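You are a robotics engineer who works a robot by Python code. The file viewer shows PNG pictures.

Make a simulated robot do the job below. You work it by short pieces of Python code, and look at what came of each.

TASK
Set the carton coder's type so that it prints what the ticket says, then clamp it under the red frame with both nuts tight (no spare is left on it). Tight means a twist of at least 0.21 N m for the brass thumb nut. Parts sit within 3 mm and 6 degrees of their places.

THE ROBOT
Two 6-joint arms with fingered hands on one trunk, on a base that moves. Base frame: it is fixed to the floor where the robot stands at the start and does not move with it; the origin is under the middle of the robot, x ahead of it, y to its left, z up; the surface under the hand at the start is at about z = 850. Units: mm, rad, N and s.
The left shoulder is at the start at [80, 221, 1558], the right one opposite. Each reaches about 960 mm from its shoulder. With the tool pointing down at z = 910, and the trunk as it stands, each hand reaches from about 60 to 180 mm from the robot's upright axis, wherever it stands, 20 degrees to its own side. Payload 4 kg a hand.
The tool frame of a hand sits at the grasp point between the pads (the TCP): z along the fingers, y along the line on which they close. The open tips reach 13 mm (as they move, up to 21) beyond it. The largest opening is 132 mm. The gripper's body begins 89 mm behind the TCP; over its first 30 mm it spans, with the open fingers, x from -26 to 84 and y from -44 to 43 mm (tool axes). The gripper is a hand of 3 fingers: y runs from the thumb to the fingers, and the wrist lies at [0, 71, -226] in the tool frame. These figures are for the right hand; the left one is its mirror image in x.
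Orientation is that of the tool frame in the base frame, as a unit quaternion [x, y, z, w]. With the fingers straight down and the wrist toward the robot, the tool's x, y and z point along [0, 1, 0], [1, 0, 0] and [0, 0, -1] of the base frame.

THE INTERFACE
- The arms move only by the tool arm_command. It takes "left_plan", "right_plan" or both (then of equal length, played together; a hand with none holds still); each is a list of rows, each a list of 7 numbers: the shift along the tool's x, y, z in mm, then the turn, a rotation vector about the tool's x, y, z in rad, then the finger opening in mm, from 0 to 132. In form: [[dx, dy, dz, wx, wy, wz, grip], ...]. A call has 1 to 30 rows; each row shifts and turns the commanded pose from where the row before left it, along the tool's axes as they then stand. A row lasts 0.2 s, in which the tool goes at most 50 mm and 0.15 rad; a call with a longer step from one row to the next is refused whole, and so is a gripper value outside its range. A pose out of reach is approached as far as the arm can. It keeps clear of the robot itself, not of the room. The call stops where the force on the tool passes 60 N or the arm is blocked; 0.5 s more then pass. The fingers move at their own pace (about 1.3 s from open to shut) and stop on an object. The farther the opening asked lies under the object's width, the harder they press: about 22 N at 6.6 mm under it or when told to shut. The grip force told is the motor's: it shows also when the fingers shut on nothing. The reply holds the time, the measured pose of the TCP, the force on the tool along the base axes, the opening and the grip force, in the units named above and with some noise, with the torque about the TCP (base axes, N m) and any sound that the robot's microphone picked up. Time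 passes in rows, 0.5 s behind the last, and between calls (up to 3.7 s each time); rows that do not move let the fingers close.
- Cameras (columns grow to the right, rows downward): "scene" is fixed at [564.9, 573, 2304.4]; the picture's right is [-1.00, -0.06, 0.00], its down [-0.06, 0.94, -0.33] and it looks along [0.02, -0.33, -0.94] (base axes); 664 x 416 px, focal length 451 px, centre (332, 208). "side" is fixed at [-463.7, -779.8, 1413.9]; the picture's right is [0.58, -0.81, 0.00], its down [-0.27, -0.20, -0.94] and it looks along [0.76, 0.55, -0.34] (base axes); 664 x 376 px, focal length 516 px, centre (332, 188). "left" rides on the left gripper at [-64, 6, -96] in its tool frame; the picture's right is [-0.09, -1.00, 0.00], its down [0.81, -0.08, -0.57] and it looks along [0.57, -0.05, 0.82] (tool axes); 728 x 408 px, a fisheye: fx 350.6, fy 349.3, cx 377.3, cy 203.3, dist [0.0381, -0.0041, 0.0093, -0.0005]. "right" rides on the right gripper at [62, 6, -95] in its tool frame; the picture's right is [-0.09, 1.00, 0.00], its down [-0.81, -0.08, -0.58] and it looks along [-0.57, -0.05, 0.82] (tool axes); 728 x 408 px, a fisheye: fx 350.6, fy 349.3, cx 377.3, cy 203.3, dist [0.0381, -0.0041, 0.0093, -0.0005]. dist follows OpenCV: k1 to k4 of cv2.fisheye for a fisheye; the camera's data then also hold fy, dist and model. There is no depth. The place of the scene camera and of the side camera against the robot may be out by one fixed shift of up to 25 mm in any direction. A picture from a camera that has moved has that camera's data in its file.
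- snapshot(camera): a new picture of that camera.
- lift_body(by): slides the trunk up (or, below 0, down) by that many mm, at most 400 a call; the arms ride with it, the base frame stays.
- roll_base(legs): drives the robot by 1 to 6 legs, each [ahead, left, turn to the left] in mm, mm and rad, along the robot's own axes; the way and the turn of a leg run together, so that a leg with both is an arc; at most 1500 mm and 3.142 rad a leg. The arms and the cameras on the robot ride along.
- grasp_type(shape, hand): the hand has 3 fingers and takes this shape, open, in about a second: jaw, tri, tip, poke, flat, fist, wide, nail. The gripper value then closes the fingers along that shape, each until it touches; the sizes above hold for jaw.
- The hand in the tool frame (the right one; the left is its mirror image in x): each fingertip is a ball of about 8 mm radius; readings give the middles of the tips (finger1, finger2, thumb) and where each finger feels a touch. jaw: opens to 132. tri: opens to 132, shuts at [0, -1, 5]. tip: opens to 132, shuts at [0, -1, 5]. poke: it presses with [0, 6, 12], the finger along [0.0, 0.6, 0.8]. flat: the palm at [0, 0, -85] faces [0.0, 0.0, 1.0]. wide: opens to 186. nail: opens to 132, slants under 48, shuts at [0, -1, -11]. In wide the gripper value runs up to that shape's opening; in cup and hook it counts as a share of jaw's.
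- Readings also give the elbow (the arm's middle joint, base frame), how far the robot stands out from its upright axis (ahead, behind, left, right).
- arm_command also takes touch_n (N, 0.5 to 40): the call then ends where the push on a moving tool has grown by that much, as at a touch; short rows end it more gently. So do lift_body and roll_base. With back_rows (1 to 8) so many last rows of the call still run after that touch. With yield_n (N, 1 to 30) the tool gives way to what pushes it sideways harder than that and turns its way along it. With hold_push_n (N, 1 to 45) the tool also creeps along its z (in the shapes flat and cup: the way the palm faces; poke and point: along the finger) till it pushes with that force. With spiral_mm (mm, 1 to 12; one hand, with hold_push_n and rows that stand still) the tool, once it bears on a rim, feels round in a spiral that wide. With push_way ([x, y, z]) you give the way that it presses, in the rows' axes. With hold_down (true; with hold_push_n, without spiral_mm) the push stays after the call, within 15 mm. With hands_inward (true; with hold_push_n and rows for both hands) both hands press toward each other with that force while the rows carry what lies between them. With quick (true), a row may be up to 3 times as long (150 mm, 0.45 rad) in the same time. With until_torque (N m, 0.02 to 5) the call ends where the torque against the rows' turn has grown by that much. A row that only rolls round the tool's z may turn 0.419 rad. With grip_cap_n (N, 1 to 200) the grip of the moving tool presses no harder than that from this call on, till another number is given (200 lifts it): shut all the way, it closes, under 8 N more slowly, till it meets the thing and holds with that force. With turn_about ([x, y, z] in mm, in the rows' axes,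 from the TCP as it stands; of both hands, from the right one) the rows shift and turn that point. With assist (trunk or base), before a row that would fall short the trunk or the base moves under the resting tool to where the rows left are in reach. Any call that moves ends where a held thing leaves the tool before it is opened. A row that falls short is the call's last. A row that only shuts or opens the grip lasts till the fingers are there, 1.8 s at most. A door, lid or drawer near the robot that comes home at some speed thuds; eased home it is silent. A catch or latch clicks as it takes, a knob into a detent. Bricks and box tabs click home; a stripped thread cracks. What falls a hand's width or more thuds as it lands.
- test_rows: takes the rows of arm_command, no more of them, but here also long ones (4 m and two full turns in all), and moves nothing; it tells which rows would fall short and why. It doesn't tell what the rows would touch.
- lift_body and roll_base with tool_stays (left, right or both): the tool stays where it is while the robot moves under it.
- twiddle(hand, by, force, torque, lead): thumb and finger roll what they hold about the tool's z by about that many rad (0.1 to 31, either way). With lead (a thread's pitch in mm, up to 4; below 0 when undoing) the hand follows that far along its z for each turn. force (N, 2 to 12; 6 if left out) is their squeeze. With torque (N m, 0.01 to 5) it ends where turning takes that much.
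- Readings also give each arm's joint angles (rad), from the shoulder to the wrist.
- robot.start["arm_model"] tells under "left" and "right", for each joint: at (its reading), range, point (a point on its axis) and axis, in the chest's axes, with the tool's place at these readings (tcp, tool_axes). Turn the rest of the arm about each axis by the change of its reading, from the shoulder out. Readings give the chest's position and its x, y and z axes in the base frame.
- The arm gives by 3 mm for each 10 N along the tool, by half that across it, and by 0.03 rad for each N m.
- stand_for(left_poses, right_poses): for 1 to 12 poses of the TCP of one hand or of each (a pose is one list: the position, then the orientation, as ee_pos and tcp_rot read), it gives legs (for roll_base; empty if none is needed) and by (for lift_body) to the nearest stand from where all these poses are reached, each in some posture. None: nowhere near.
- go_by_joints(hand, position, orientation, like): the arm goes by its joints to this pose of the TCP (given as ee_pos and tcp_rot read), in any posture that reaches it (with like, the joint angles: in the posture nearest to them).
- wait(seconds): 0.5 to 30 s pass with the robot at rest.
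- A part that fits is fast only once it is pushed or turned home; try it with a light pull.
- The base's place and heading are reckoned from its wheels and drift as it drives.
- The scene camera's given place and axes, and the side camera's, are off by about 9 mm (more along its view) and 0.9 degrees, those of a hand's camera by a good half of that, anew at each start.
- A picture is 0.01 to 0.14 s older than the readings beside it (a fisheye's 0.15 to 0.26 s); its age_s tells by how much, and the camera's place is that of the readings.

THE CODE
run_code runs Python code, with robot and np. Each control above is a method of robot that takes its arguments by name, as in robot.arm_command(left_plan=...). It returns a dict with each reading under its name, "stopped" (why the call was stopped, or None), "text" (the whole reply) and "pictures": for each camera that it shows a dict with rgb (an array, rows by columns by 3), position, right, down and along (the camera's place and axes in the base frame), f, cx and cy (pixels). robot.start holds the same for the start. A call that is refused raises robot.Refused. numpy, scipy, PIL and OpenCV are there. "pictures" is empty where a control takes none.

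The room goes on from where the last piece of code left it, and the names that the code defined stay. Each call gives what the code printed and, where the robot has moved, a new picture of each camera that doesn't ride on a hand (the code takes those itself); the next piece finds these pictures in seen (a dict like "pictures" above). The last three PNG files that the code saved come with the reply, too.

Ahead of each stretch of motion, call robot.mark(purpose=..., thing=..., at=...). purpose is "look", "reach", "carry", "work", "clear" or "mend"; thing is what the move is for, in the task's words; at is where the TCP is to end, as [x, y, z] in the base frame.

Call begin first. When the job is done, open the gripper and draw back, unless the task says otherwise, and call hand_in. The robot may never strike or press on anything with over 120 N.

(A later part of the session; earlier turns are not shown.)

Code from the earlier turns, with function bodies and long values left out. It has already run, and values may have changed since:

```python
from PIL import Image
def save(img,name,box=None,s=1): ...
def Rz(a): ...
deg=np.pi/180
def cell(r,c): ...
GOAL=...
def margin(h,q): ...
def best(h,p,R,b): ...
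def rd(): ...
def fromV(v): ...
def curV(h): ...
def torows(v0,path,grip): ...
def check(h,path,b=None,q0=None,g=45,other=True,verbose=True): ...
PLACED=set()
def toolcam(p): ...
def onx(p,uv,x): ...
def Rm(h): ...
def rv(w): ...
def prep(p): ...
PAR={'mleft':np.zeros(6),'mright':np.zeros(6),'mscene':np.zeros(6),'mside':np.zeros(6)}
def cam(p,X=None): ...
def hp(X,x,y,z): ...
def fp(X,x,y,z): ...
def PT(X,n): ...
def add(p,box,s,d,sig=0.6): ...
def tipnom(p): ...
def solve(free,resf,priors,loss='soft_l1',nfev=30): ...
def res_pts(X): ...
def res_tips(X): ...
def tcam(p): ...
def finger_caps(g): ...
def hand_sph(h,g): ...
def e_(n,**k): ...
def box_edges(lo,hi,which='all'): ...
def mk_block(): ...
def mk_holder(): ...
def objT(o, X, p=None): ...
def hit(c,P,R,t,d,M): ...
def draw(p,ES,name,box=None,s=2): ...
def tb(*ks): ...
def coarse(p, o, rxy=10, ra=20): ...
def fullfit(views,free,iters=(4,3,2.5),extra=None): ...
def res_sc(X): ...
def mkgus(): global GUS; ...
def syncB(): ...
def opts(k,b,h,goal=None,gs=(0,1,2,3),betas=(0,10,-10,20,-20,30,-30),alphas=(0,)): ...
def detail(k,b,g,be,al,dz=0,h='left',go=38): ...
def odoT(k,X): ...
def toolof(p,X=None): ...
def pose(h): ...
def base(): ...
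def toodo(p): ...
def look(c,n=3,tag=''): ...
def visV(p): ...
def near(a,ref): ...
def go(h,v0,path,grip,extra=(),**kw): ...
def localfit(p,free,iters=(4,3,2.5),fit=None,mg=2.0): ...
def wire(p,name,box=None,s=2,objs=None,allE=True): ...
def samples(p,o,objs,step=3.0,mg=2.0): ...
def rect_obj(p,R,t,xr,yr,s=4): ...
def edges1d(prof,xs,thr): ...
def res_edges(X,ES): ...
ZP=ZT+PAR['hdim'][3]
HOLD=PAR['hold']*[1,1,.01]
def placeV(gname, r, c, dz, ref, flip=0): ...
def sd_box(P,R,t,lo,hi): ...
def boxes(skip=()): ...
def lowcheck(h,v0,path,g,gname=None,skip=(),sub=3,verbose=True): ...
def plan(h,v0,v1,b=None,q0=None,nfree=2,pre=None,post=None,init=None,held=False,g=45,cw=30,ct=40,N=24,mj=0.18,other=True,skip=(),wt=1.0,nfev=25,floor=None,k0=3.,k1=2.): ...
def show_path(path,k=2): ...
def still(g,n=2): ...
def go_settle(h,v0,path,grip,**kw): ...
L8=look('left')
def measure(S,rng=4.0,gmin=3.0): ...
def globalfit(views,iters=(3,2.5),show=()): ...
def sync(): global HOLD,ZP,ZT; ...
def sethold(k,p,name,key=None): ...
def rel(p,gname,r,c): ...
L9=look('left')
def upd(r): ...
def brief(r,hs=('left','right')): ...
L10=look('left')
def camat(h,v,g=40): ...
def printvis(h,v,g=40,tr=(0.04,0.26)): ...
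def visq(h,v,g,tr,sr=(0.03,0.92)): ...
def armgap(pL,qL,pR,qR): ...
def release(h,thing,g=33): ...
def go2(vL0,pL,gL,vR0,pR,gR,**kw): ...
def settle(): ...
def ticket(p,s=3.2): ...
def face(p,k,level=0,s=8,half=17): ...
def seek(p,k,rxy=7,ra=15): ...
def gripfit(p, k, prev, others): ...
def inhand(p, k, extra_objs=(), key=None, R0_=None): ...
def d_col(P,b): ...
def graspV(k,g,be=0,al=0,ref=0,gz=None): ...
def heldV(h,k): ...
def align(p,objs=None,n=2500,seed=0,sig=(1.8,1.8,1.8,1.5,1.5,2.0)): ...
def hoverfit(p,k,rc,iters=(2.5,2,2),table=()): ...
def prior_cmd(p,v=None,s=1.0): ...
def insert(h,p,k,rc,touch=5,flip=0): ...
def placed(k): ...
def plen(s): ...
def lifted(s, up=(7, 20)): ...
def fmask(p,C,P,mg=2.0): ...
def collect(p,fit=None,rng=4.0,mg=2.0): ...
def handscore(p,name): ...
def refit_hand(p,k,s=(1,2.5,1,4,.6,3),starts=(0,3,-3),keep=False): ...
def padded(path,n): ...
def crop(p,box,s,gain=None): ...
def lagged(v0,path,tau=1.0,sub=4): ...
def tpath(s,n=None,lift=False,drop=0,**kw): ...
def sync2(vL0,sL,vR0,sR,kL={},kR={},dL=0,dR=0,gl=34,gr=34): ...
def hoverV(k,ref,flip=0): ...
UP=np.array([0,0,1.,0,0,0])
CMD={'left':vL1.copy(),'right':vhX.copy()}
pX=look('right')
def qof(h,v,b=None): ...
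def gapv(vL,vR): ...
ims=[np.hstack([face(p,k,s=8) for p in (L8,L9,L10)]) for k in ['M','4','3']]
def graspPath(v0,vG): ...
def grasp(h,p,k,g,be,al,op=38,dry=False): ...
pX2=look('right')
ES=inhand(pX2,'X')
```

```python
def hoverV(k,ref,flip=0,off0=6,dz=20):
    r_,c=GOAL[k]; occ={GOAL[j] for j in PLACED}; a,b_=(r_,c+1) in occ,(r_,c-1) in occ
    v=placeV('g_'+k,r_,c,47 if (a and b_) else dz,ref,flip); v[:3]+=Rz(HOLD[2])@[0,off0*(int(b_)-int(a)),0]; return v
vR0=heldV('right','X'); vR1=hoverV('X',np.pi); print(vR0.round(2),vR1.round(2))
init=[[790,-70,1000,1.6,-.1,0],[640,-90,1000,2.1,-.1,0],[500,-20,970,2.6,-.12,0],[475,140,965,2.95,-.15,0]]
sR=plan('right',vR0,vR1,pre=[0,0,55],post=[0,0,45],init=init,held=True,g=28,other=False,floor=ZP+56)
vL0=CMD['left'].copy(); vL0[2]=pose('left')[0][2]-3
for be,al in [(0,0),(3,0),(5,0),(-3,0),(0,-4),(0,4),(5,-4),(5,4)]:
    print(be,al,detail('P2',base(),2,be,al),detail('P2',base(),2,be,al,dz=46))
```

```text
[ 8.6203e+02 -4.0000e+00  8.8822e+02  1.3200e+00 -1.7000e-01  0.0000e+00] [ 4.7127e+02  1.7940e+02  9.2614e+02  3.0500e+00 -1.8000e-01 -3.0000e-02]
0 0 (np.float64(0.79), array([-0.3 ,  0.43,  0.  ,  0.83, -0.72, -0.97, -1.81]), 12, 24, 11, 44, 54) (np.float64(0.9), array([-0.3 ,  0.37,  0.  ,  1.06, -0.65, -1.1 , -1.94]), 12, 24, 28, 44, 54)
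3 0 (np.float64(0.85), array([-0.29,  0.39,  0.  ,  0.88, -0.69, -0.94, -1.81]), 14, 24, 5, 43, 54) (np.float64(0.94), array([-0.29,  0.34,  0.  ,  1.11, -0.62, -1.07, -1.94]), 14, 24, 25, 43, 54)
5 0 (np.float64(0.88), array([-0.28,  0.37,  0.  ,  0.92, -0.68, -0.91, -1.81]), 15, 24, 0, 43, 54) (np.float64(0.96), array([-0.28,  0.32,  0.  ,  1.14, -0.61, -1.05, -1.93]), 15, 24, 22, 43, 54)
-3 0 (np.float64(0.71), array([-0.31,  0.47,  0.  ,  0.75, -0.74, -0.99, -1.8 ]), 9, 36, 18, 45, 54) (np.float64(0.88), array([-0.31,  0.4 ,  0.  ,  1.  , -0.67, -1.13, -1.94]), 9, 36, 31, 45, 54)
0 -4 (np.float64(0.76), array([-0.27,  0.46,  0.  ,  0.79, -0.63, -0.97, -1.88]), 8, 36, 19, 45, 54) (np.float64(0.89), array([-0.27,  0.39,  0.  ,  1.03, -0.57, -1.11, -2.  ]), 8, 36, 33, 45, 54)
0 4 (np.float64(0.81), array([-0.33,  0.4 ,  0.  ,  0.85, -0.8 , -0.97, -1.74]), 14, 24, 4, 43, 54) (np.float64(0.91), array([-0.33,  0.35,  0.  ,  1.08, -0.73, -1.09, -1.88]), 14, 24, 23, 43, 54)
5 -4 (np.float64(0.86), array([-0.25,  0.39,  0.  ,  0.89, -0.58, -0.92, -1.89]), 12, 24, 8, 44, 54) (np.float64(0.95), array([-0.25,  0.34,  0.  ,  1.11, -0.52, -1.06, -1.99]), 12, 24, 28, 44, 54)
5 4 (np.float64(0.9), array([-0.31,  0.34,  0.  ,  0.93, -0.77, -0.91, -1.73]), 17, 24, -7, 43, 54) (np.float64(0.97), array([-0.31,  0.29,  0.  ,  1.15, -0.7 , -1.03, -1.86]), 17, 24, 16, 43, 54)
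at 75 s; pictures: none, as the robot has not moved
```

```python
vhP=graspV('P2',2,-1,0,vL0[3])+UP*46; print(vL0.round(2),vhP.round(2))
init=[[520,400,965,-3.05,.15,0],[660,500,975,-2.85,.1,0],[810,500,1000,-2.65,0,0],[880,390,1010,-2.5,0,0]]
sL=plan('left',vL0,vhP,pre=[0,0,45],post=[0,0,35],init=init,held=False,g=36,other=False,floor=ZP+50,cw=24,ct=35)
pL,pR=sync2(vL0,sL,vR0,sR,kL=dict(lift=True),kR=dict(lift=True),gl=36,gr=28)
lowcheck('left',vL0,pL,33); lowcheck('right',vR0,pR,26,'g_X',skip=('X',)); lowcheck('right',vR0,lagged(vR0,pR),26,'g_X',skip=('X',))
check('left',lagged(vL0,pL),g=36,other=False);check('right',lagged(vR0,pR),g=28,other=False)
np.set_printoptions(suppress=True,linewidth=160)
print(np.c_[pL[:,:3].round(),(pL[:,3:]/deg).round(),pR[:,:3].round(),(pR[:,3:]/deg).round()])
```

```text
[ 4.2733e+02  2.9826e+02  9.0540e+02 -3.2400e+00  2.1000e-01 -2.0000e-02] [ 8.8385e+02  3.1966e+02  9.3438e+02 -2.4500e+00 -2.0000e-02  0.0000e+00]
left rows 19 joint margins [0.54 0.33 0.41 2.13 0.81 0.18] max dq [0.46 0.12 0.15 0.25 0.17 0.44] 
  clear wall/ticket/column/table/other [ 11.  30.  36.  47. 999.] at [18 18  8  0  0] q end [-0.3   0.38  0.    1.04 -0.66 -1.11 -1.94]
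right rows 19 joint margins [0.64 0.44 0.34 2.16 0.31 0.75] max dq [0.29 0.15 0.2  0.08 0.14 0.24] 
  clear wall/ticket/column/table/other [ 28.  17.  41.  30. 999.] at [0 0 9 0 0] q end [-1.23 -0.55  0.    1.96 -0.66 -1.15 -1.57]
n 19 gap 140.0
every row is in reach
left 
  near: {('hand', 'C'): (3.4, 1.0), ('hand', 'K'): (4.2, 0.0), ('hand', 'walls'): (11.1, 0.0)}
  near: {('load', 'walls'): (9.0, 19.0)}
  near: {('load', 'walls'): (9.2, 23.0)}
left rows 23 joint margins [0.54 0.34 0.41 2.13 0.82 0.17] max dq [0.39 0.12 0.14 0.23 0.12 0.4 ] 
  clear wall/ticket/column/table/other [ 11.  24.  36.  43. 999.] at [22 12  8  0  0] q end [-0.3   0.38  0.    1.04 -0.66 -1.11 -1.94]
right rows 23 joint margins [0.64 0.45 0.34 2.16 0.34 0.79] max dq [0.28 0.14 0.19 0.07 0.13 0.2 ] 
  clear wall/ticket/column/table/other [ 28.  17.  46.  26. 999.] at [ 0  0 10  0  0] q end [-1.23 -0.55  0.    1.96 -0.66 -1.15 -1.57]
[[ 427.  298.  912. -185.   12.   -1.  862.   -4.  895.   76.  -10.    0.]
 [ 427.  298.  925. -185.   12.   -1.  862.   -4.  908.   76.  -10.    0.]
 [ 439.  308.  940. -184.   12.   -1.  860.   -6.  930.   77.   -9.   -0.]
 [ 472.  334.  952. -179.   12.   -1.  850.  -19.  971.   81.   -6.   -0.]
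 [ 505.  362.  958. -173.   11.   -1.  825.  -39. 1000.   88.   -4.   -1.]
 [ 538.  389.  967. -168.   11.   -1.  787.  -60. 1010.   95.   -3.   -1.]
 [ 572.  416.  978. -162.   10.   -0.  746.  -76. 1009.  103.   -4.   -2.]
 [ 607.  439.  988. -158.   10.   -0.  703.  -87. 1004.  111.   -5.   -2.]
 [ 645.  460.  996. -156.    9.   -1.  661.  -89. 1000.  119.   -7.   -2.]
 [ 684.  478. 1003. -154.    8.   -1.  621.  -76.  998.  127.   -8.   -2.]
 [ 726.  490. 1007. -152.    8.   -1.  586.  -49.  998.  134.   -8.   -1.]
 [ 770.  493. 1009. -151.    6.   -2.  557.  -15.  996.  142.   -8.   -1.]
 [ 808.  473. 1007. -148.    5.   -2.  535.   23.  992.  148.   -8.   -1.]
 [ 833.  438. 1001. -145.    3.   -1.  517.   62.  985.  155.   -8.   -1.]
 [ 852.  399.  991. -143.    2.   -1.  501.  103.  979.  161.   -9.   -1.]
 [ 868.  361.  978. -142.    0.   -0.  485.  144.  972.  168.   -9.   -1.]
 [ 878.  334.  962. -141.   -1.   -0.  475.  171.  958.  173.  -10.   -2.]
 [ 883.  322.  945. -140.   -1.   -0.  472.  179.  937.  175.  -10.   -2.]
 [ 884.  320.  934. -140.   -1.    0.  471.  179.  926.  175.  -10.   -2.]]
at 75 s; pictures: scene, side
```

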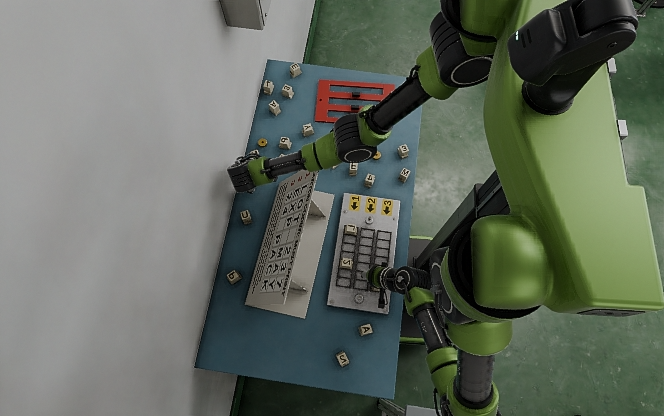

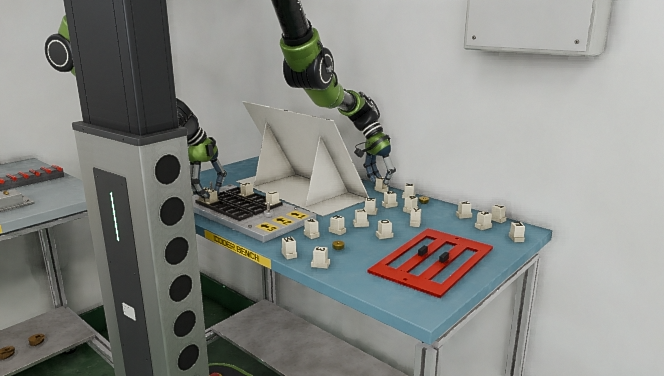

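```python
pL=pL.copy(); w=np.clip((np.arange(len(pL))-8)/8,0,1); pL[:,0]-=5*w; vhP=pL[-1].copy()
r=release('left','type block C')
robot.mark(purpose='carry',thing='type block X',at=toodo(vR1))
r=go2(vL0,pL,np.r_[33,33,33,np.full(len(pL)-3,36)],vR0,pR,12); brief(r,['left','right']); settle()
CMD={'left':vhP.copy(),'right':vR1.copy()}
def midV(h):
    a=curV(h); c=CMD[h]; print('   ',h,'reading - commanded',(a-c)[:3].round(1),((a-c)[3:]/deg).round(1)); return np.r_[a[:3],(a[3:]+c[3:])/2]
pX3=look('right'); prior_cmd(pX3,midV('right'),s=1.6); ES=hoverfit(pX3,'X',(2,2)); draw(pX3,ES,'a.png',s=2)
pP=look('left'); prior_cmd(pP,midV('left'),s=1.3); seek(pP,'P2'); pP['objs']=tb('P2'); ES,_=localfit(pP,['b_P2',pP['id']]); draw(pP,ES,'b.png',s=2); print(PAR['b_P2'],PAR[pP['id']].round(1))
```

```text
t 81.2 stopped None chest z 1583.1
  left [880.4 323.1 933. ] [-140.4   -1.2   -0.1] F [-0.1, 0.6, 0.0] M [0.01, 0.02, 0.0] w 36.2 gf 0.1 q [-0.3, 0.375, 0.0, 1.044, -0.658, -1.105, -1.943] touch None
  right [469.1 182.5 924.9] [175.   -9.9  -1.3] F [-0.1, -0.5, -0.4] M [-0.02, 0.03, 0.02] w 24.7 gf 12.5 q [-1.248, -0.531, 0.0, 1.937, -0.682, -1.157, -1.545] touch [[11.9, 13.9, 3.9], [-11.2, 12.8, 4.1], [0.5, -12.6, 3.4]]
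    right reading - commanded [-2.2  3.1 -1.2] [-0.   0.2  0.4]
   align (array([-1.5,  1.2, -2.6, -0.4, -0.6, -0.6]), 14.1)
   ['hold 244/401 0.38', 'b_2b 52/56 0.44', 'b_C 28/49 0.80', 'b_K 39/39 0.75', 'b_L 114/134 0.29', 'g_X 298/310 0.40']
   view [-1.4  0.6 -1.8 -0.5 -0.5 -0.2] hand [-0.36 -0.15  7.45  1.06  0.72  1.24] block vs pocket (array([-3.03,  1.75, 16.54]), array([-0.48,  0.66, -0.18]))
    left reading - commanded [ 1.4  3.4 -1.3] [-0.  -0.2 -0.1]
   P2 score 0.67 shift [ 1.8 -2.   0. ]
    ('b', 'b_P2', 0) 130 / 130 median px 0.2 inl 0.98
[884.25322761 318.42220192  68.5855597 ] [2.  2.8 0.1 0.8 0.1 0.2]
at 82 s; pictures: scene, side, a.png, b.png
```

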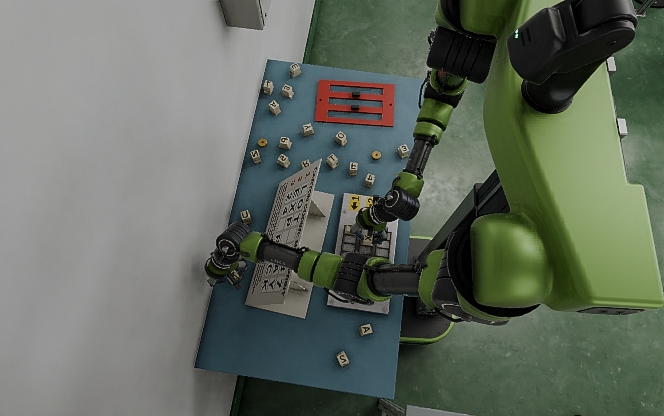

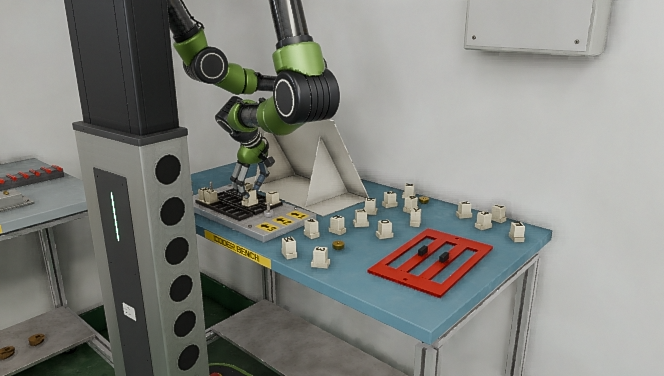

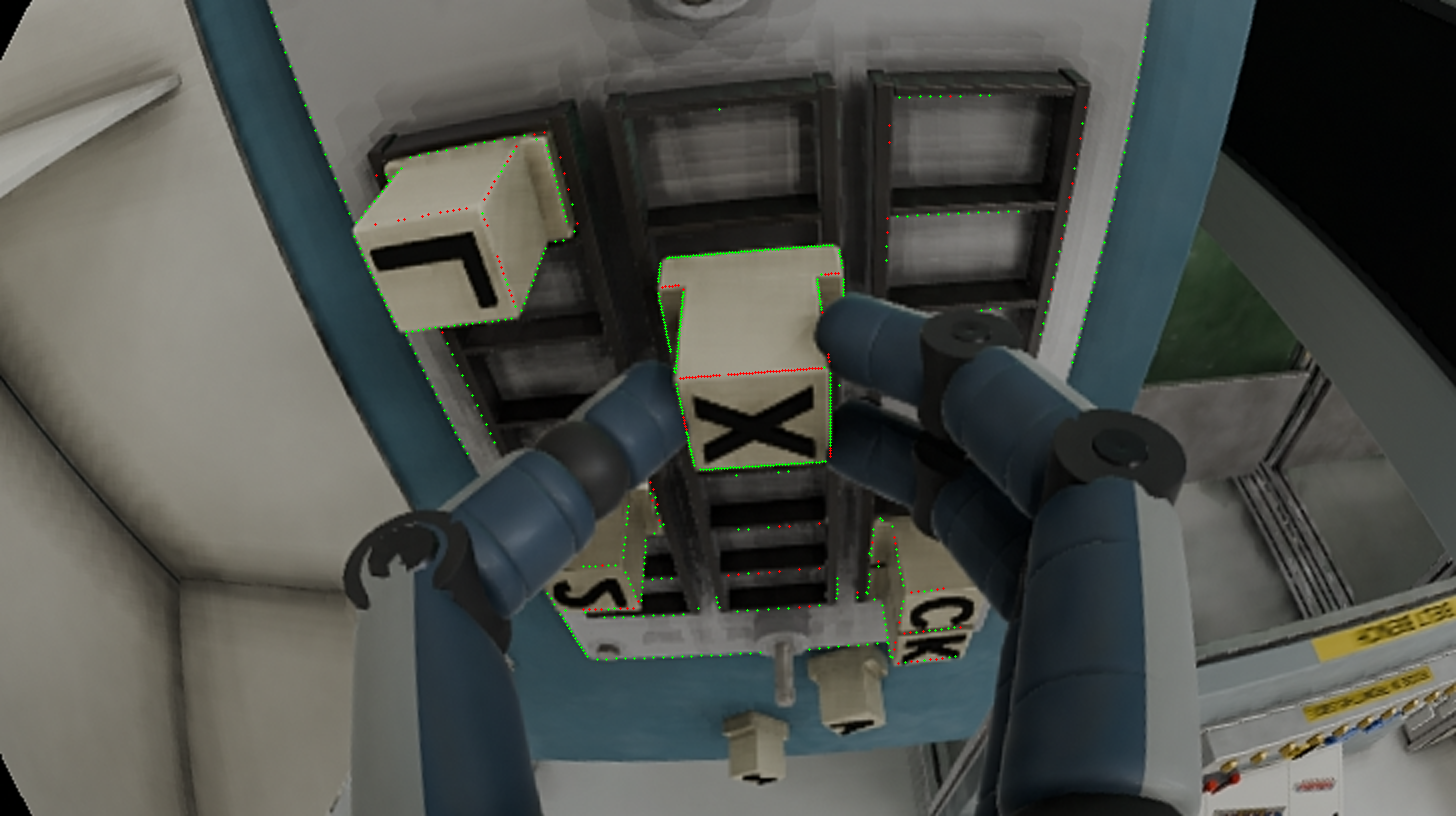

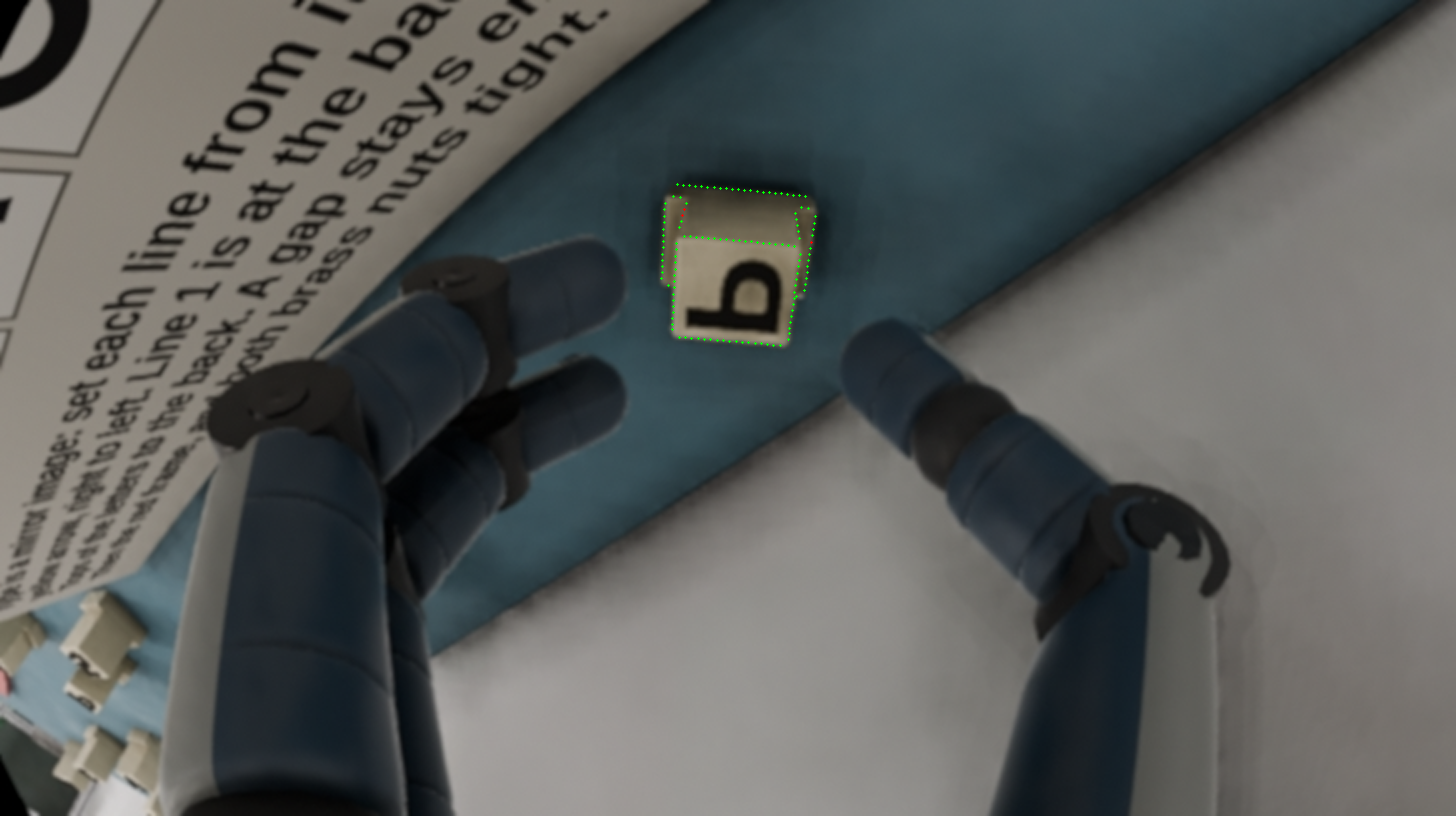

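```python
pX4=insert('right',pX3,'X',(2,2)); syncB()
grasp('left',pP,'P2',2,-1,0,op=36,dry=True)
save(crop(pX4,(200,0,600,300),3),'b.png')
```

```text
correction [ 2.4  -2.3  -2.55] [ 0.29 -0.47  0.67]
t 84.0 stopped stopped in row 8 (right hand): the force on the tool changed by as much as was asked; the commanded pose now lies on the row's line, as far along as the tool got chest z 1583.1
  right [472.6 179.  908.3] [175.1 -10.5  -0.8] F [-0.7, 0.9, 1.8] M [0.0, 0.0, 0.02] w 24.8 gf 12.4 q [-1.234, -0.529, 0.0, 1.885, -0.703, -1.1, -1.513] touch [[12.6, 14.0, 4.6], [-10.8, 13.5, 4.4], [0.7, -13.0, 3.6]]
   after: z reading over seat 2.6 block vs pocket (array([ 0.27, -0.22,  0.47]), array([ 0.19,  0.31, -0.18])) px 0.52
   to grasp [  4.2  -4.4 -43.3] [-0.3  0.3  0. ]
left rows 5 joint margins [1.56 1.53 0.77 2.14 0.92 1.07] max dq [0.   0.02 0.08 0.02 0.05 0.04] 
  clear wall/ticket/column/table/other [ 10.  13. 151.  25. 151.] at [2 4 0 4 0] q end [-0.3   0.44  0.    0.8  -0.72 -0.97 -1.82]
  near: {('hand', 'P2'): (4.3, 5.0)}
at 84 s; pictures: scene, side, b.png
```

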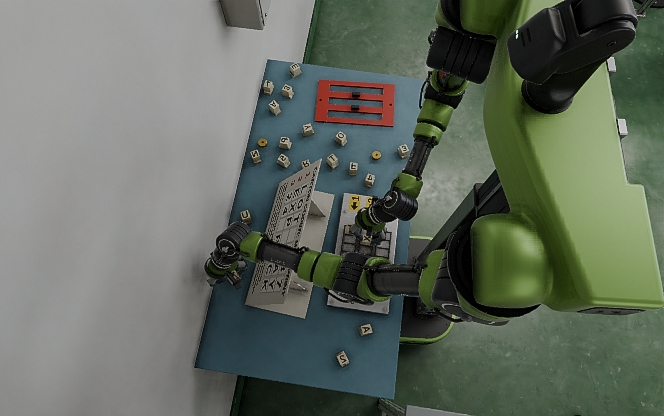

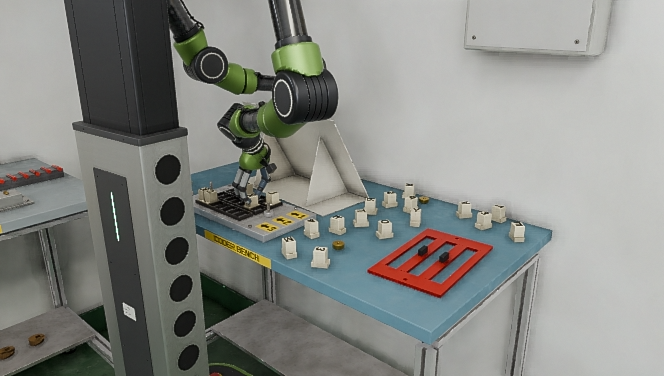

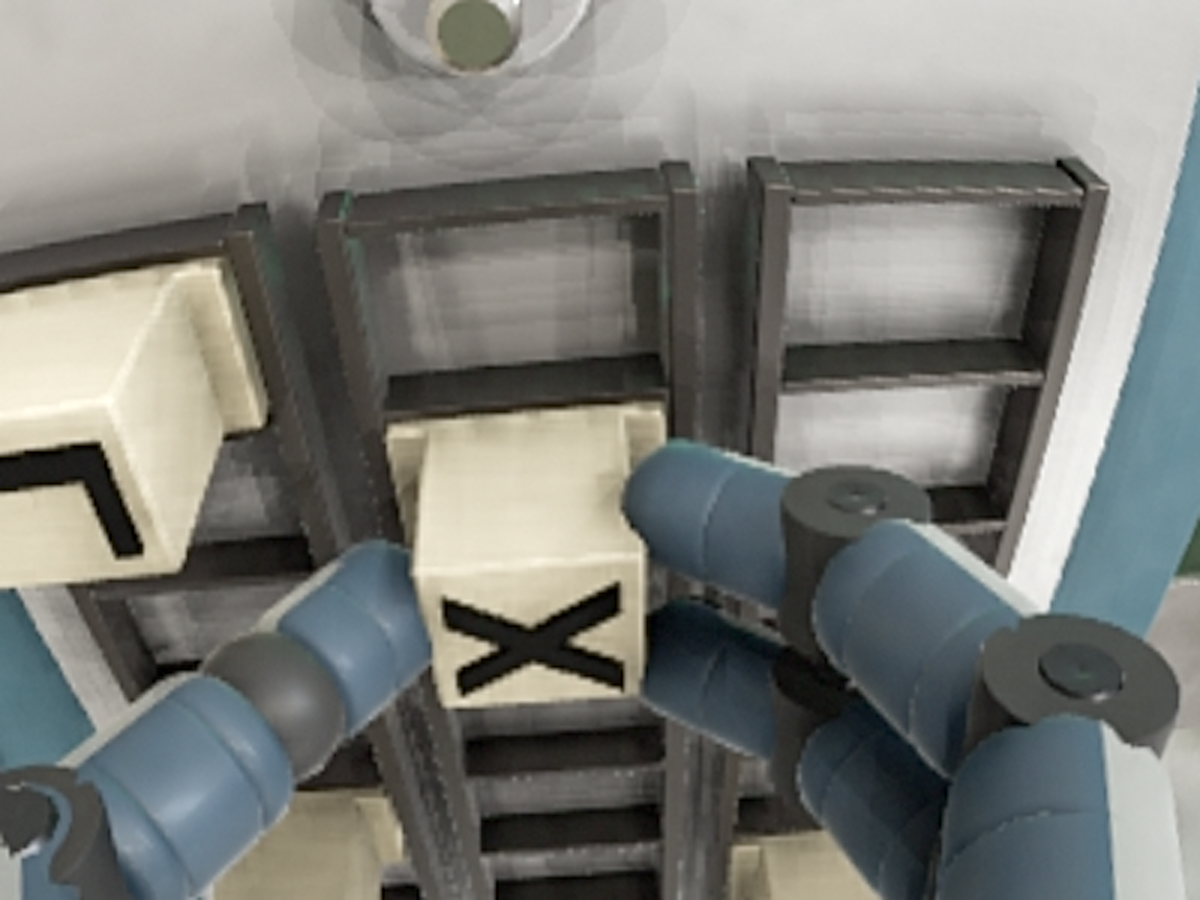

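```python
placed('X')
r=grasp('left',pP,'P2',2,-1,0,op=36)
pP2=look('left'); prior_cmd(pP2,s=1.0); ES=inhand(pP2,'P2'); draw(pP2,ES,'a.png',box=(230,60,530,300),s=3)
vR0=CMD['right'].copy(); vR0[2]+=1
for g,be in [(0,5),(0,10),(2,5),(2,10)]:
    vh=graspV('A2',g,be,0,vR0[3])+UP*46; q=qof('right',vh); print(g,be,(vh[3:]/deg).round(),q.round(2),margin('right',q).round(2),gapv(CMD['left'],vh))
    vp=np.r_[cell(3,5)+[0,0,52],HOLD[2]+g*np.pi/2,be*deg,0]; q=qof('right',vp); print('    place',q.round(2),margin('right',q).round(2),gapv(CMD['left'],vp))
```

```text
to grasp [  4.2  -4.4 -43.3] [-0.3  0.3  0. ]
t 86.3 stopped None chest z 1583.1
  left [884.6 318.  890.5] [-140.9   -0.7   -0.1] F [-0.02, 0.04, 0.03] M [0.0, -0.01, 0.0] w 24.9 gf 11.6 q [-0.304, 0.452, 0.0, 0.789, -0.723, -0.962, -1.812] touch [[-11.8, 13.9, 5.0], [12.1, 14.2, 5.4], [0.0, -12.6, 2.9]]
    ('g', 'g_P2') 314 / 329 median px 0.26 inl 0.92
   in hand P2 [-0.09 -0.03  8.5   1.67 -0.12 -0.34] from [0.06 0.3  7.84]
0 5 [198.   5.   0.] [-1.48  0.25  0.    1.22 -0.69 -1.3  -1.89] [0.39 1.41 1.19 2.17 0.71 1.11] 71.0
    place [-1.05 -0.21  0.    1.71  0.67 -1.73  1.14] [0.81 0.94 0.85 2.19 0.28 1.86] 45.0
0 10 [198.  10.   0.] [-1.49  0.31  0.    1.13 -0.72 -1.35 -1.9 ] [0.37 1.47 1.09 2.14 0.66 1.1 ] 79.0
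    place [-1.03 -0.26  0.    1.74  0.7  -1.67  1.06] [0.84 0.9  0.82 2.17 0.33 1.94] 60.0
2 5 [18.  5.  0.] [-1.19  0.39  0.    1.03  0.59 -1.82  0.86] [0.68 1.54 0.99 2.28 0.19 2.14] -8.0
    place [-1.54 -0.18  0.    1.68 -0.69 -1.63 -1.54] [0.33 0.98 0.88 2.17 0.38 1.46] 91.0
2 10 [18. 10.  0.] [-1.16  0.34  0.    1.09  0.62 -1.79  0.8 ] [0.7  1.49 1.05 2.24 0.21 2.2 ] -11.0
    place [-1.53 -0.12  0.    1.63 -0.69 -1.69 -1.6 ] [0.33 1.03 0.94 2.17 0.32 1.4 ] 86.0
at 86 s; pictures: scene, side, a.png
```

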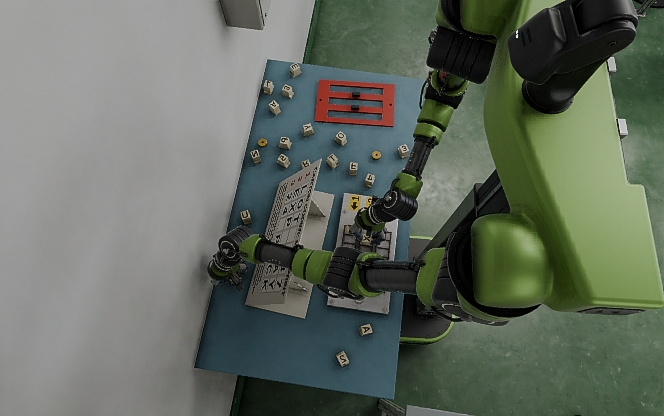

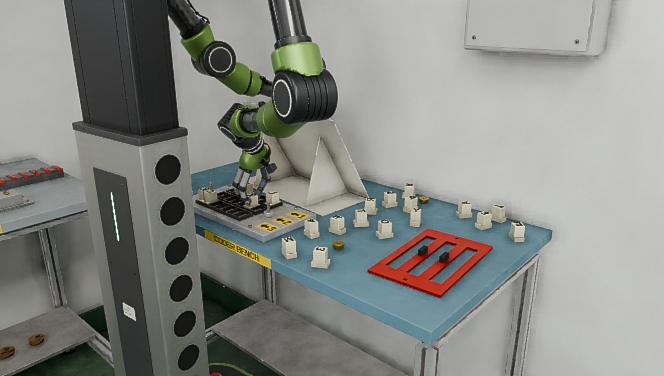

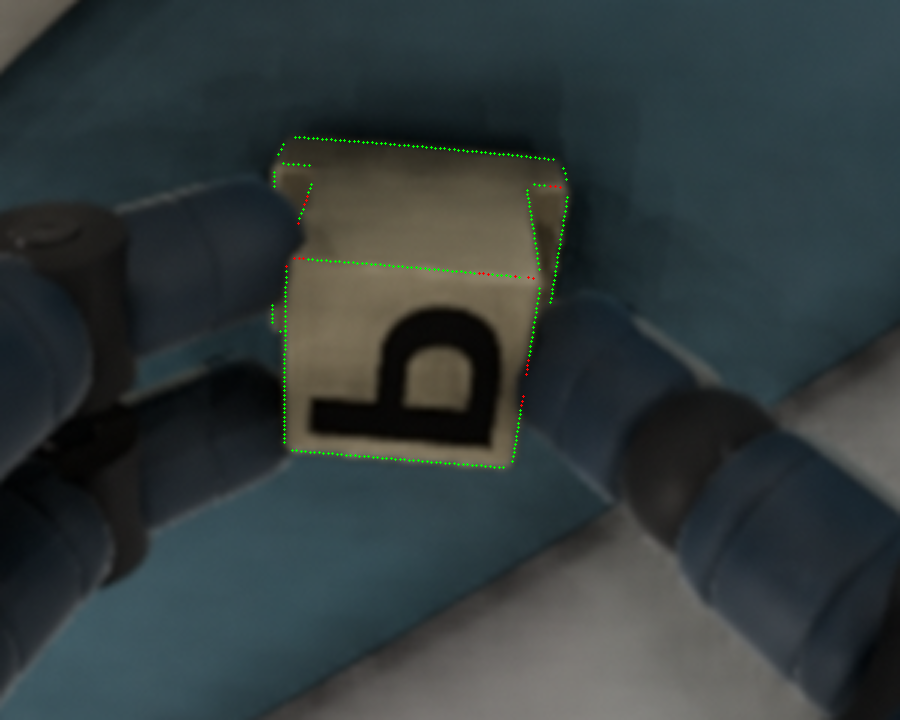

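```python
vh=graspV('A2',0,10,0,vR0[3])+UP*46
sR=plan('right',vR0,vh,pre=[0,0,40],post=[0,0,10],held=False,g=36,other=True,floor=ZP+50)
pR=tpath(sR,lift=True); check('right',pR,g=36); lowcheck('right',vR0,pR,33); lowcheck('right',vR0,lagged(vR0,pR),36)
print(np.c_[pR[:,:3].round(),(pR[:,3:]/deg).round()])
print(robot.test_rows(right_plan=torows(vR0,pR,36))['text'][:200])
# the carry that follows
vG=graspV('A2',0,10,0,vR0[3]); v1=np.r_[cell(3,5)+[0,-6,56],HOLD[2],10*deg,0]
s2=plan('right',vG,v1,q0=qof('right',vG),pre=[0,0,60],post=[0,0,45],held=True,g=28,other=True,floor=ZP+54,nfree=3)
p2=tpath(s2,lift=True); check('right',p2,q0=qof('right',vG),g=28); print(np.c_[p2[:,:3].round(),(p2[:,3:]/deg).round()])
```

```text
right rows 11 joint margins [0.37 0.6  0.58 2.14 0.6  1.09] max dq [0.06 0.13 0.16 0.01 0.1  0.08] 
  clear wall/ticket/column/table/other [394. 111.  60.  48.  41.] at [0 0 8 0 6] q end [-1.49  0.31  0.    1.13 -0.72 -1.35 -1.9 ]
  near: {('hand', 'X'): (3.0, 0.0), ('hand', 'L'): (8.2, 0.0)}
  near: {('hand', 'X'): (4.5, 0.0), ('hand', 'L'): (7.6, 0.0)}
[[471. 179. 914. 175. -10.  -0.]
 [471. 179. 927. 175. -10.  -0.]
 [470. 194. 939. 176.  -9.  -1.]
 [470. 234. 947. 180.  -6.  -1.]
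 [469. 275. 947. 183.  -3.  -1.]
 [468. 315. 944. 187.  -0.  -0.]
 [467. 356. 942. 190.   3.  -0.]
 [466. 397. 941. 193.   6.  -0.]
 [465. 428. 941. 196.   8.  -0.]
 [464. 448. 938. 198.   9.  -0.]
 [464. 456. 933. 198.  10.   0.]]
every row is in reach
right fingertips at the last pose, as now bent (base frame): [[447.0, 431.0, 933.0], [441.0, 454.0, 929.0], [482.0, 455.0, 931.0]]
right rows 31 joint margins [0.36 0.87 0.63 2.12 0.17 1.14] max dq [0.08 0.04 0.14 0.07 0.14 0.15] 
  clear wall/ticket/column/table/other [385. 102.  56.  28.  28.] at [30 30  5  0 11] q end [-1.01 -0.27  0.    1.77  0.7  -1.69  1.06]
[[464. 456. 894. 198.  10.   0.]
 [464. 456. 907. 198.  10.   0.]
 [459. 454. 928. 196.   9.  -1.]
 [442. 450. 956. 189.   6.  -3.]
 [428. 445. 971. 182.   3.  -5.]
 [415. 440. 981. 175.   1.  -8.]
 [405. 435. 986. 168.  -1. -11.]
 [397. 428. 988. 160.  -2. -13.]
 [391. 421. 988. 153.  -3. -16.]
 [388. 414. 985. 145.  -4. -19.]
 [386. 407. 981. 137.  -4. -22.]
 [385. 399. 977. 130.  -4. -24.]
 [385. 390. 973. 122.  -4. -26.]
 [385. 382. 969. 114.  -3. -28.]
 [385. 373. 966. 106.  -2. -29.]
 [385. 364. 964.  98.  -2. -29.]
 [384. 355. 963.  90.  -1. -30.]
 [384. 346. 962.  82.   1. -29.]
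 [384. 337. 962.  74.   2. -29.]
 [385. 328. 963.  66.   3. -28.]
 [385. 320. 964.  58.   4. -27.]
 [387. 311. 966.  50.   5. -25.]
 [389. 303. 967.  42.   6. -23.]
 [391. 295. 968.  35.   7. -20.]
 [395. 288. 969.  27.   8. -17.]
 [401. 282. 969.  19.   9. -14.]
 [407. 276. 968.  11.   9. -10.]
 [414. 270. 962.   4.  10.  -6.]
 [421. 266. 953.  -2.  10.  -2.]
 [425. 264. 936.  -5.  10.  -0.]
 [425. 264. 924.  -5.  10.   0.]]
at 86 s; pictures: scene, side
```

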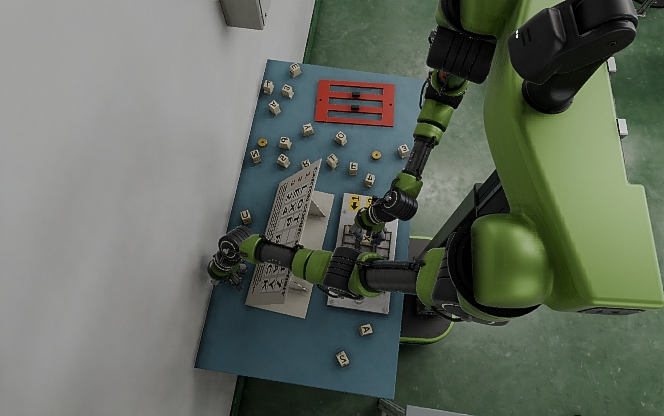

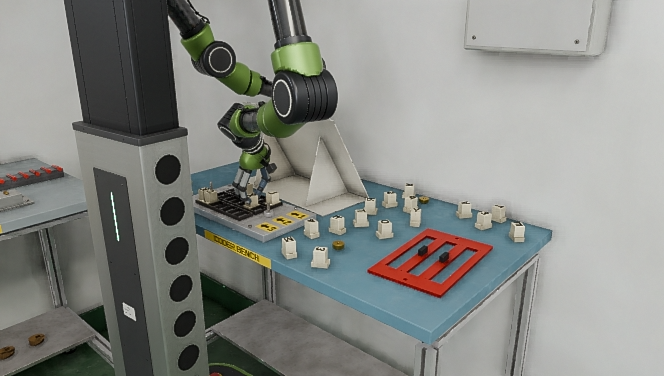

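```python
r=release('right','type block X')
robot.mark(purpose='reach',thing='type block A',at=toodo(graspV('A2',0,10,0,vR0[3])))
r=go(h='right',v0=vR0,path=pR,grip=np.r_[33,33,33,np.full(len(pR)-3,38)]); brief(r,['right']); settle(); CMD['right']=vh.copy()
def hoverlook(h,k,others=(),name='a.png'):
    p=look(h); prior_cmd(p,midV(h),s=1.3); seek(p,k)
    for j in others: seek(p,j)
    p['objs']=tb(k,*others); ES,_=localfit(p,['b_'+j for j in (k,*others)]+[p['id']]); syncB(); draw(p,ES,name,s=2); print('  ',k,PAR['b_'+k].round(1),'view',PAR[p['id']].round(1)); return p
pA=hoverlook('right','A2',('2a',)); Image.fromarray(np.hstack([face(pA,'A2',s=12),face(pA,'2a',s=12)])).save('b.png')
grasp('right',pA,'A2',0,10,0,dry=True)
```

```text
t 91.2 stopped None chest z 1584.0
  right [466.1 454.3 934.9] [198.1   9.8  -0.1] F [-0.2, 0.1, -0.4] M [0.01, -0.02, 0.04] w 38.3 gf 0.2 q [-1.487, 0.314, 0.0, 1.129, -0.719, -1.342, -1.902] touch None
    right reading - commanded [ 2.  -1.4  2. ] [-0.2 -0.2 -0.1]
   A2 score 0.74 shift [0.5 0.5 0. ]
   2a score -1000000000.0 shift [0. 0. 0.]
    ('b', 'b_A2', 0) 115 / 116 median px 0.27 inl 0.96
   A2 [ 465.   455.  -280.9] view [ 0.6 -0.7  0.2 -0.9 -0.6  0.4]
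   to grasp [ -1.1   1.7 -47.3] [0.9 0.1 0.1]
right rows 5 joint margins [0.37 1.47 0.88 2.11 0.68 1.11] max dq [0.01 0.02 0.08 0.01 0.04 0.04] 
  clear wall/ticket/column/table/other [433. 149.  60.  21.  83.] at [0 4 0 4 0] q end [-1.5   0.36  0.    0.91 -0.75 -1.21 -1.8 ]
  near: {('hand', 'A2'): (5.3, 5.0)}
at 92 s; pictures: scene, side, a.png, b.png
```

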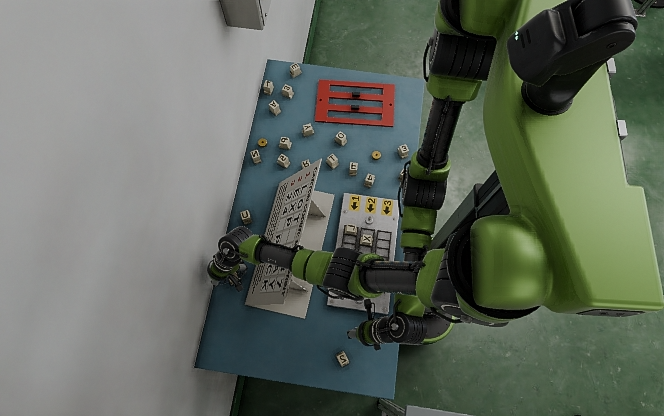

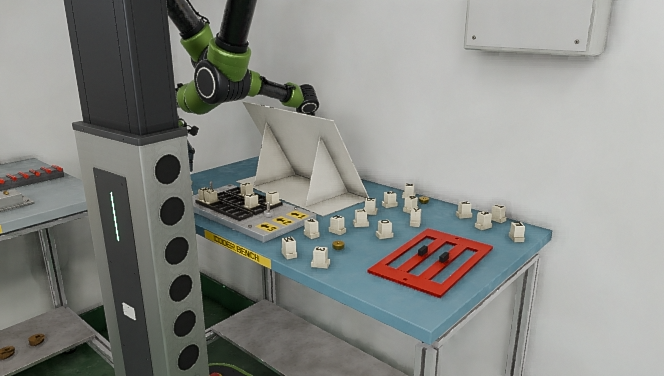

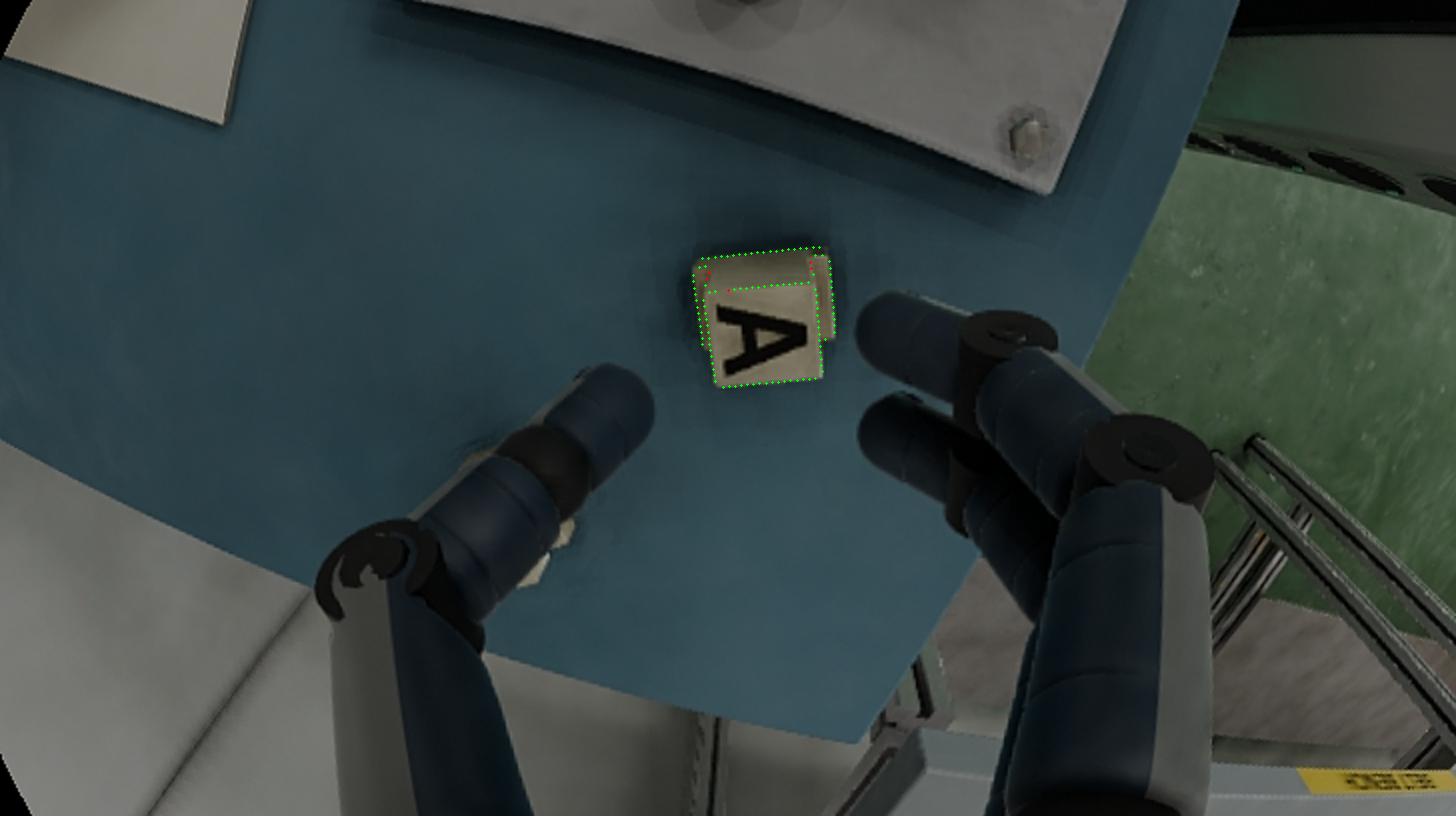

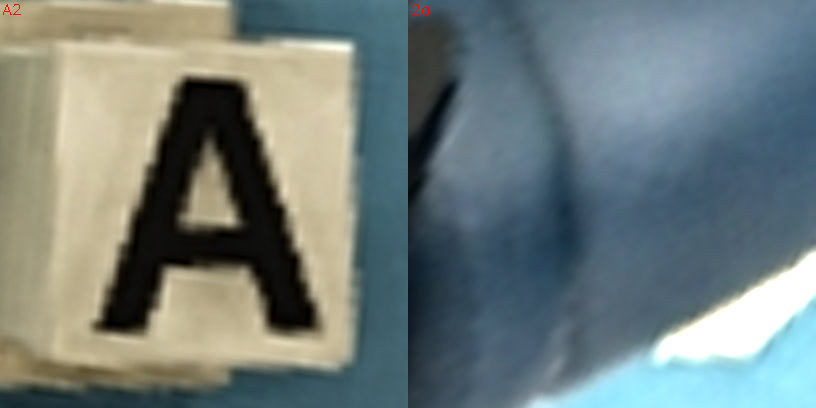

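```python
r=grasp('right',pA,'A2',0,10,0)
pA2=look('right'); prior_cmd(pA2,s=1.0); ES=inhand(pA2,'A2'); draw(pA2,ES,'a.png',box=(230,60,530,300),s=3)
vR0=heldV('right','A2'); vR1=hoverV('A2',0); print(vR0.round(2),vR1.round(2))
sR=plan('right',vR0,vR1,pre=[0,0,60],post=[0,0,50],held=True,g=28,other=True,floor=ZP+56,nfree=3)
pR=tpath(sR,lift=True,wmax=.1495); check('right',pR,g=28); lowcheck('right',vR0,pR,26,'g_A2',skip=('A2',)); lowcheck('right',vR0,lagged(vR0,pR),26,'g_A2',skip=('A2',))
print(np.c_[pR[:,:3].round(),(pR[:,3:]/deg).round()]); rows=np.array(torows(vR0,pR,12)); print(np.linalg.norm(rows[:,3:6],axis=1).max())
if len(pR)<=30: print(robot.test_rows(right_plan=rows.tolist())['text'][:200])
```

```text
to grasp [ -1.1   1.7 -47.3] [0.9 0.1 0.1]
t 94.1 stopped None chest z 1584.0
  right [465.2 457.5 887.1] [199.2   9.8  -0.4] F [0.05, -0.11, 0.28] M [-0.02, 0.0, -0.02] w 22.6 gf 12.2 q [-1.489, 0.374, 0.0, 0.892, -0.754, -1.203, -1.792] touch [[11.9, 13.9, 5.8], [-11.4, 14.5, 4.5], [-0.2, -13.2, 4.0]]
    ('g', 'g_A2') 280 / 296 median px 0.33 inl 0.9
   in hand A2 [-0.3   0.27  5.18  4.25  0.02 -0.25] from [-0.34  0.3   6.41]
[465.05 455.86 885.69   3.47   0.17   0.  ] [424.14 263.37 923.61  -0.1    0.17  -0.04]
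right rows 30 joint margins [0.36 0.86 0.64 2.12 0.17 1.13] max dq [0.08 0.04 0.15 0.07 0.14 0.15] 
  clear wall/ticket/column/table/other [395. 113.  56.  27.  30.] at [29 29  5  0 11] q end [-1.05 -0.29  0.    1.79  0.66 -1.64  1.08]
  near: {('load', 'C'): (7.3, 28.7), ('hand', 'C'): (10.6, 30.0), ('load', 'walls'): (9.0, 30.0)}
  near: {('load', 'C'): (4.9, 29.3), ('load', 'walls'): (9.2, 34.0), ('hand', 'C'): (10.7, 34.0)}
[[465. 456. 893. 199.  10.   0.]
 [465. 456. 906. 199.  10.   0.]
 [460. 455. 927. 197.   9.  -1.]
 [443. 453. 958. 190.   6.  -3.]
 [428. 449. 976. 183.   3.  -6.]
 [414. 445. 986. 175.   1.  -8.]
 [404. 441. 992. 168.  -1. -11.]
 [396. 435. 994. 160.  -3. -14.]
 [390. 429. 992. 152.  -4. -17.]
 [386. 422. 989. 144.  -4. -20.]
 [384. 414. 984. 136.  -4. -22.]
 [383. 406. 979. 127.  -4. -25.]
 [383. 398. 974. 119.  -4. -27.]
 [383. 390. 970. 111.  -3. -28.]
 [384. 381. 967. 103.  -2. -29.]
 [385. 373. 965.  94.  -1. -30.]
 [386. 364. 964.  86.  -0. -30.]
 [387. 356. 964.  78.   1. -30.]
 [389. 347. 965.  69.   2. -29.]
 [391. 338. 966.  61.   3. -28.]
 [393. 329. 968.  53.   5. -26.]
 [396. 320. 969.  45.   6. -24.]
 [399. 311. 971.  36.   7. -22.]
 [403. 302. 972.  28.   8. -19.]
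 [407. 293. 972.  20.   8. -16.]
 [412. 284. 971.  12.   9. -12.]
 [417. 275. 965.   4.  10.  -8.]
 [421. 268. 954.  -2.  10.  -5.]
 [424. 264. 935.  -5.  10.  -3.]
 [424. 263. 924.  -6.  10.  -2.]]
0.14620583109914917
every row is in reach
right fingertips at the last pose, as now bent (base frame): [[442.0, 269.0, 923.0], [440.0, 245.0, 919.0], [402.0, 261.0, 921.0]]
at 94 s; pictures: scene, side, a.png
```

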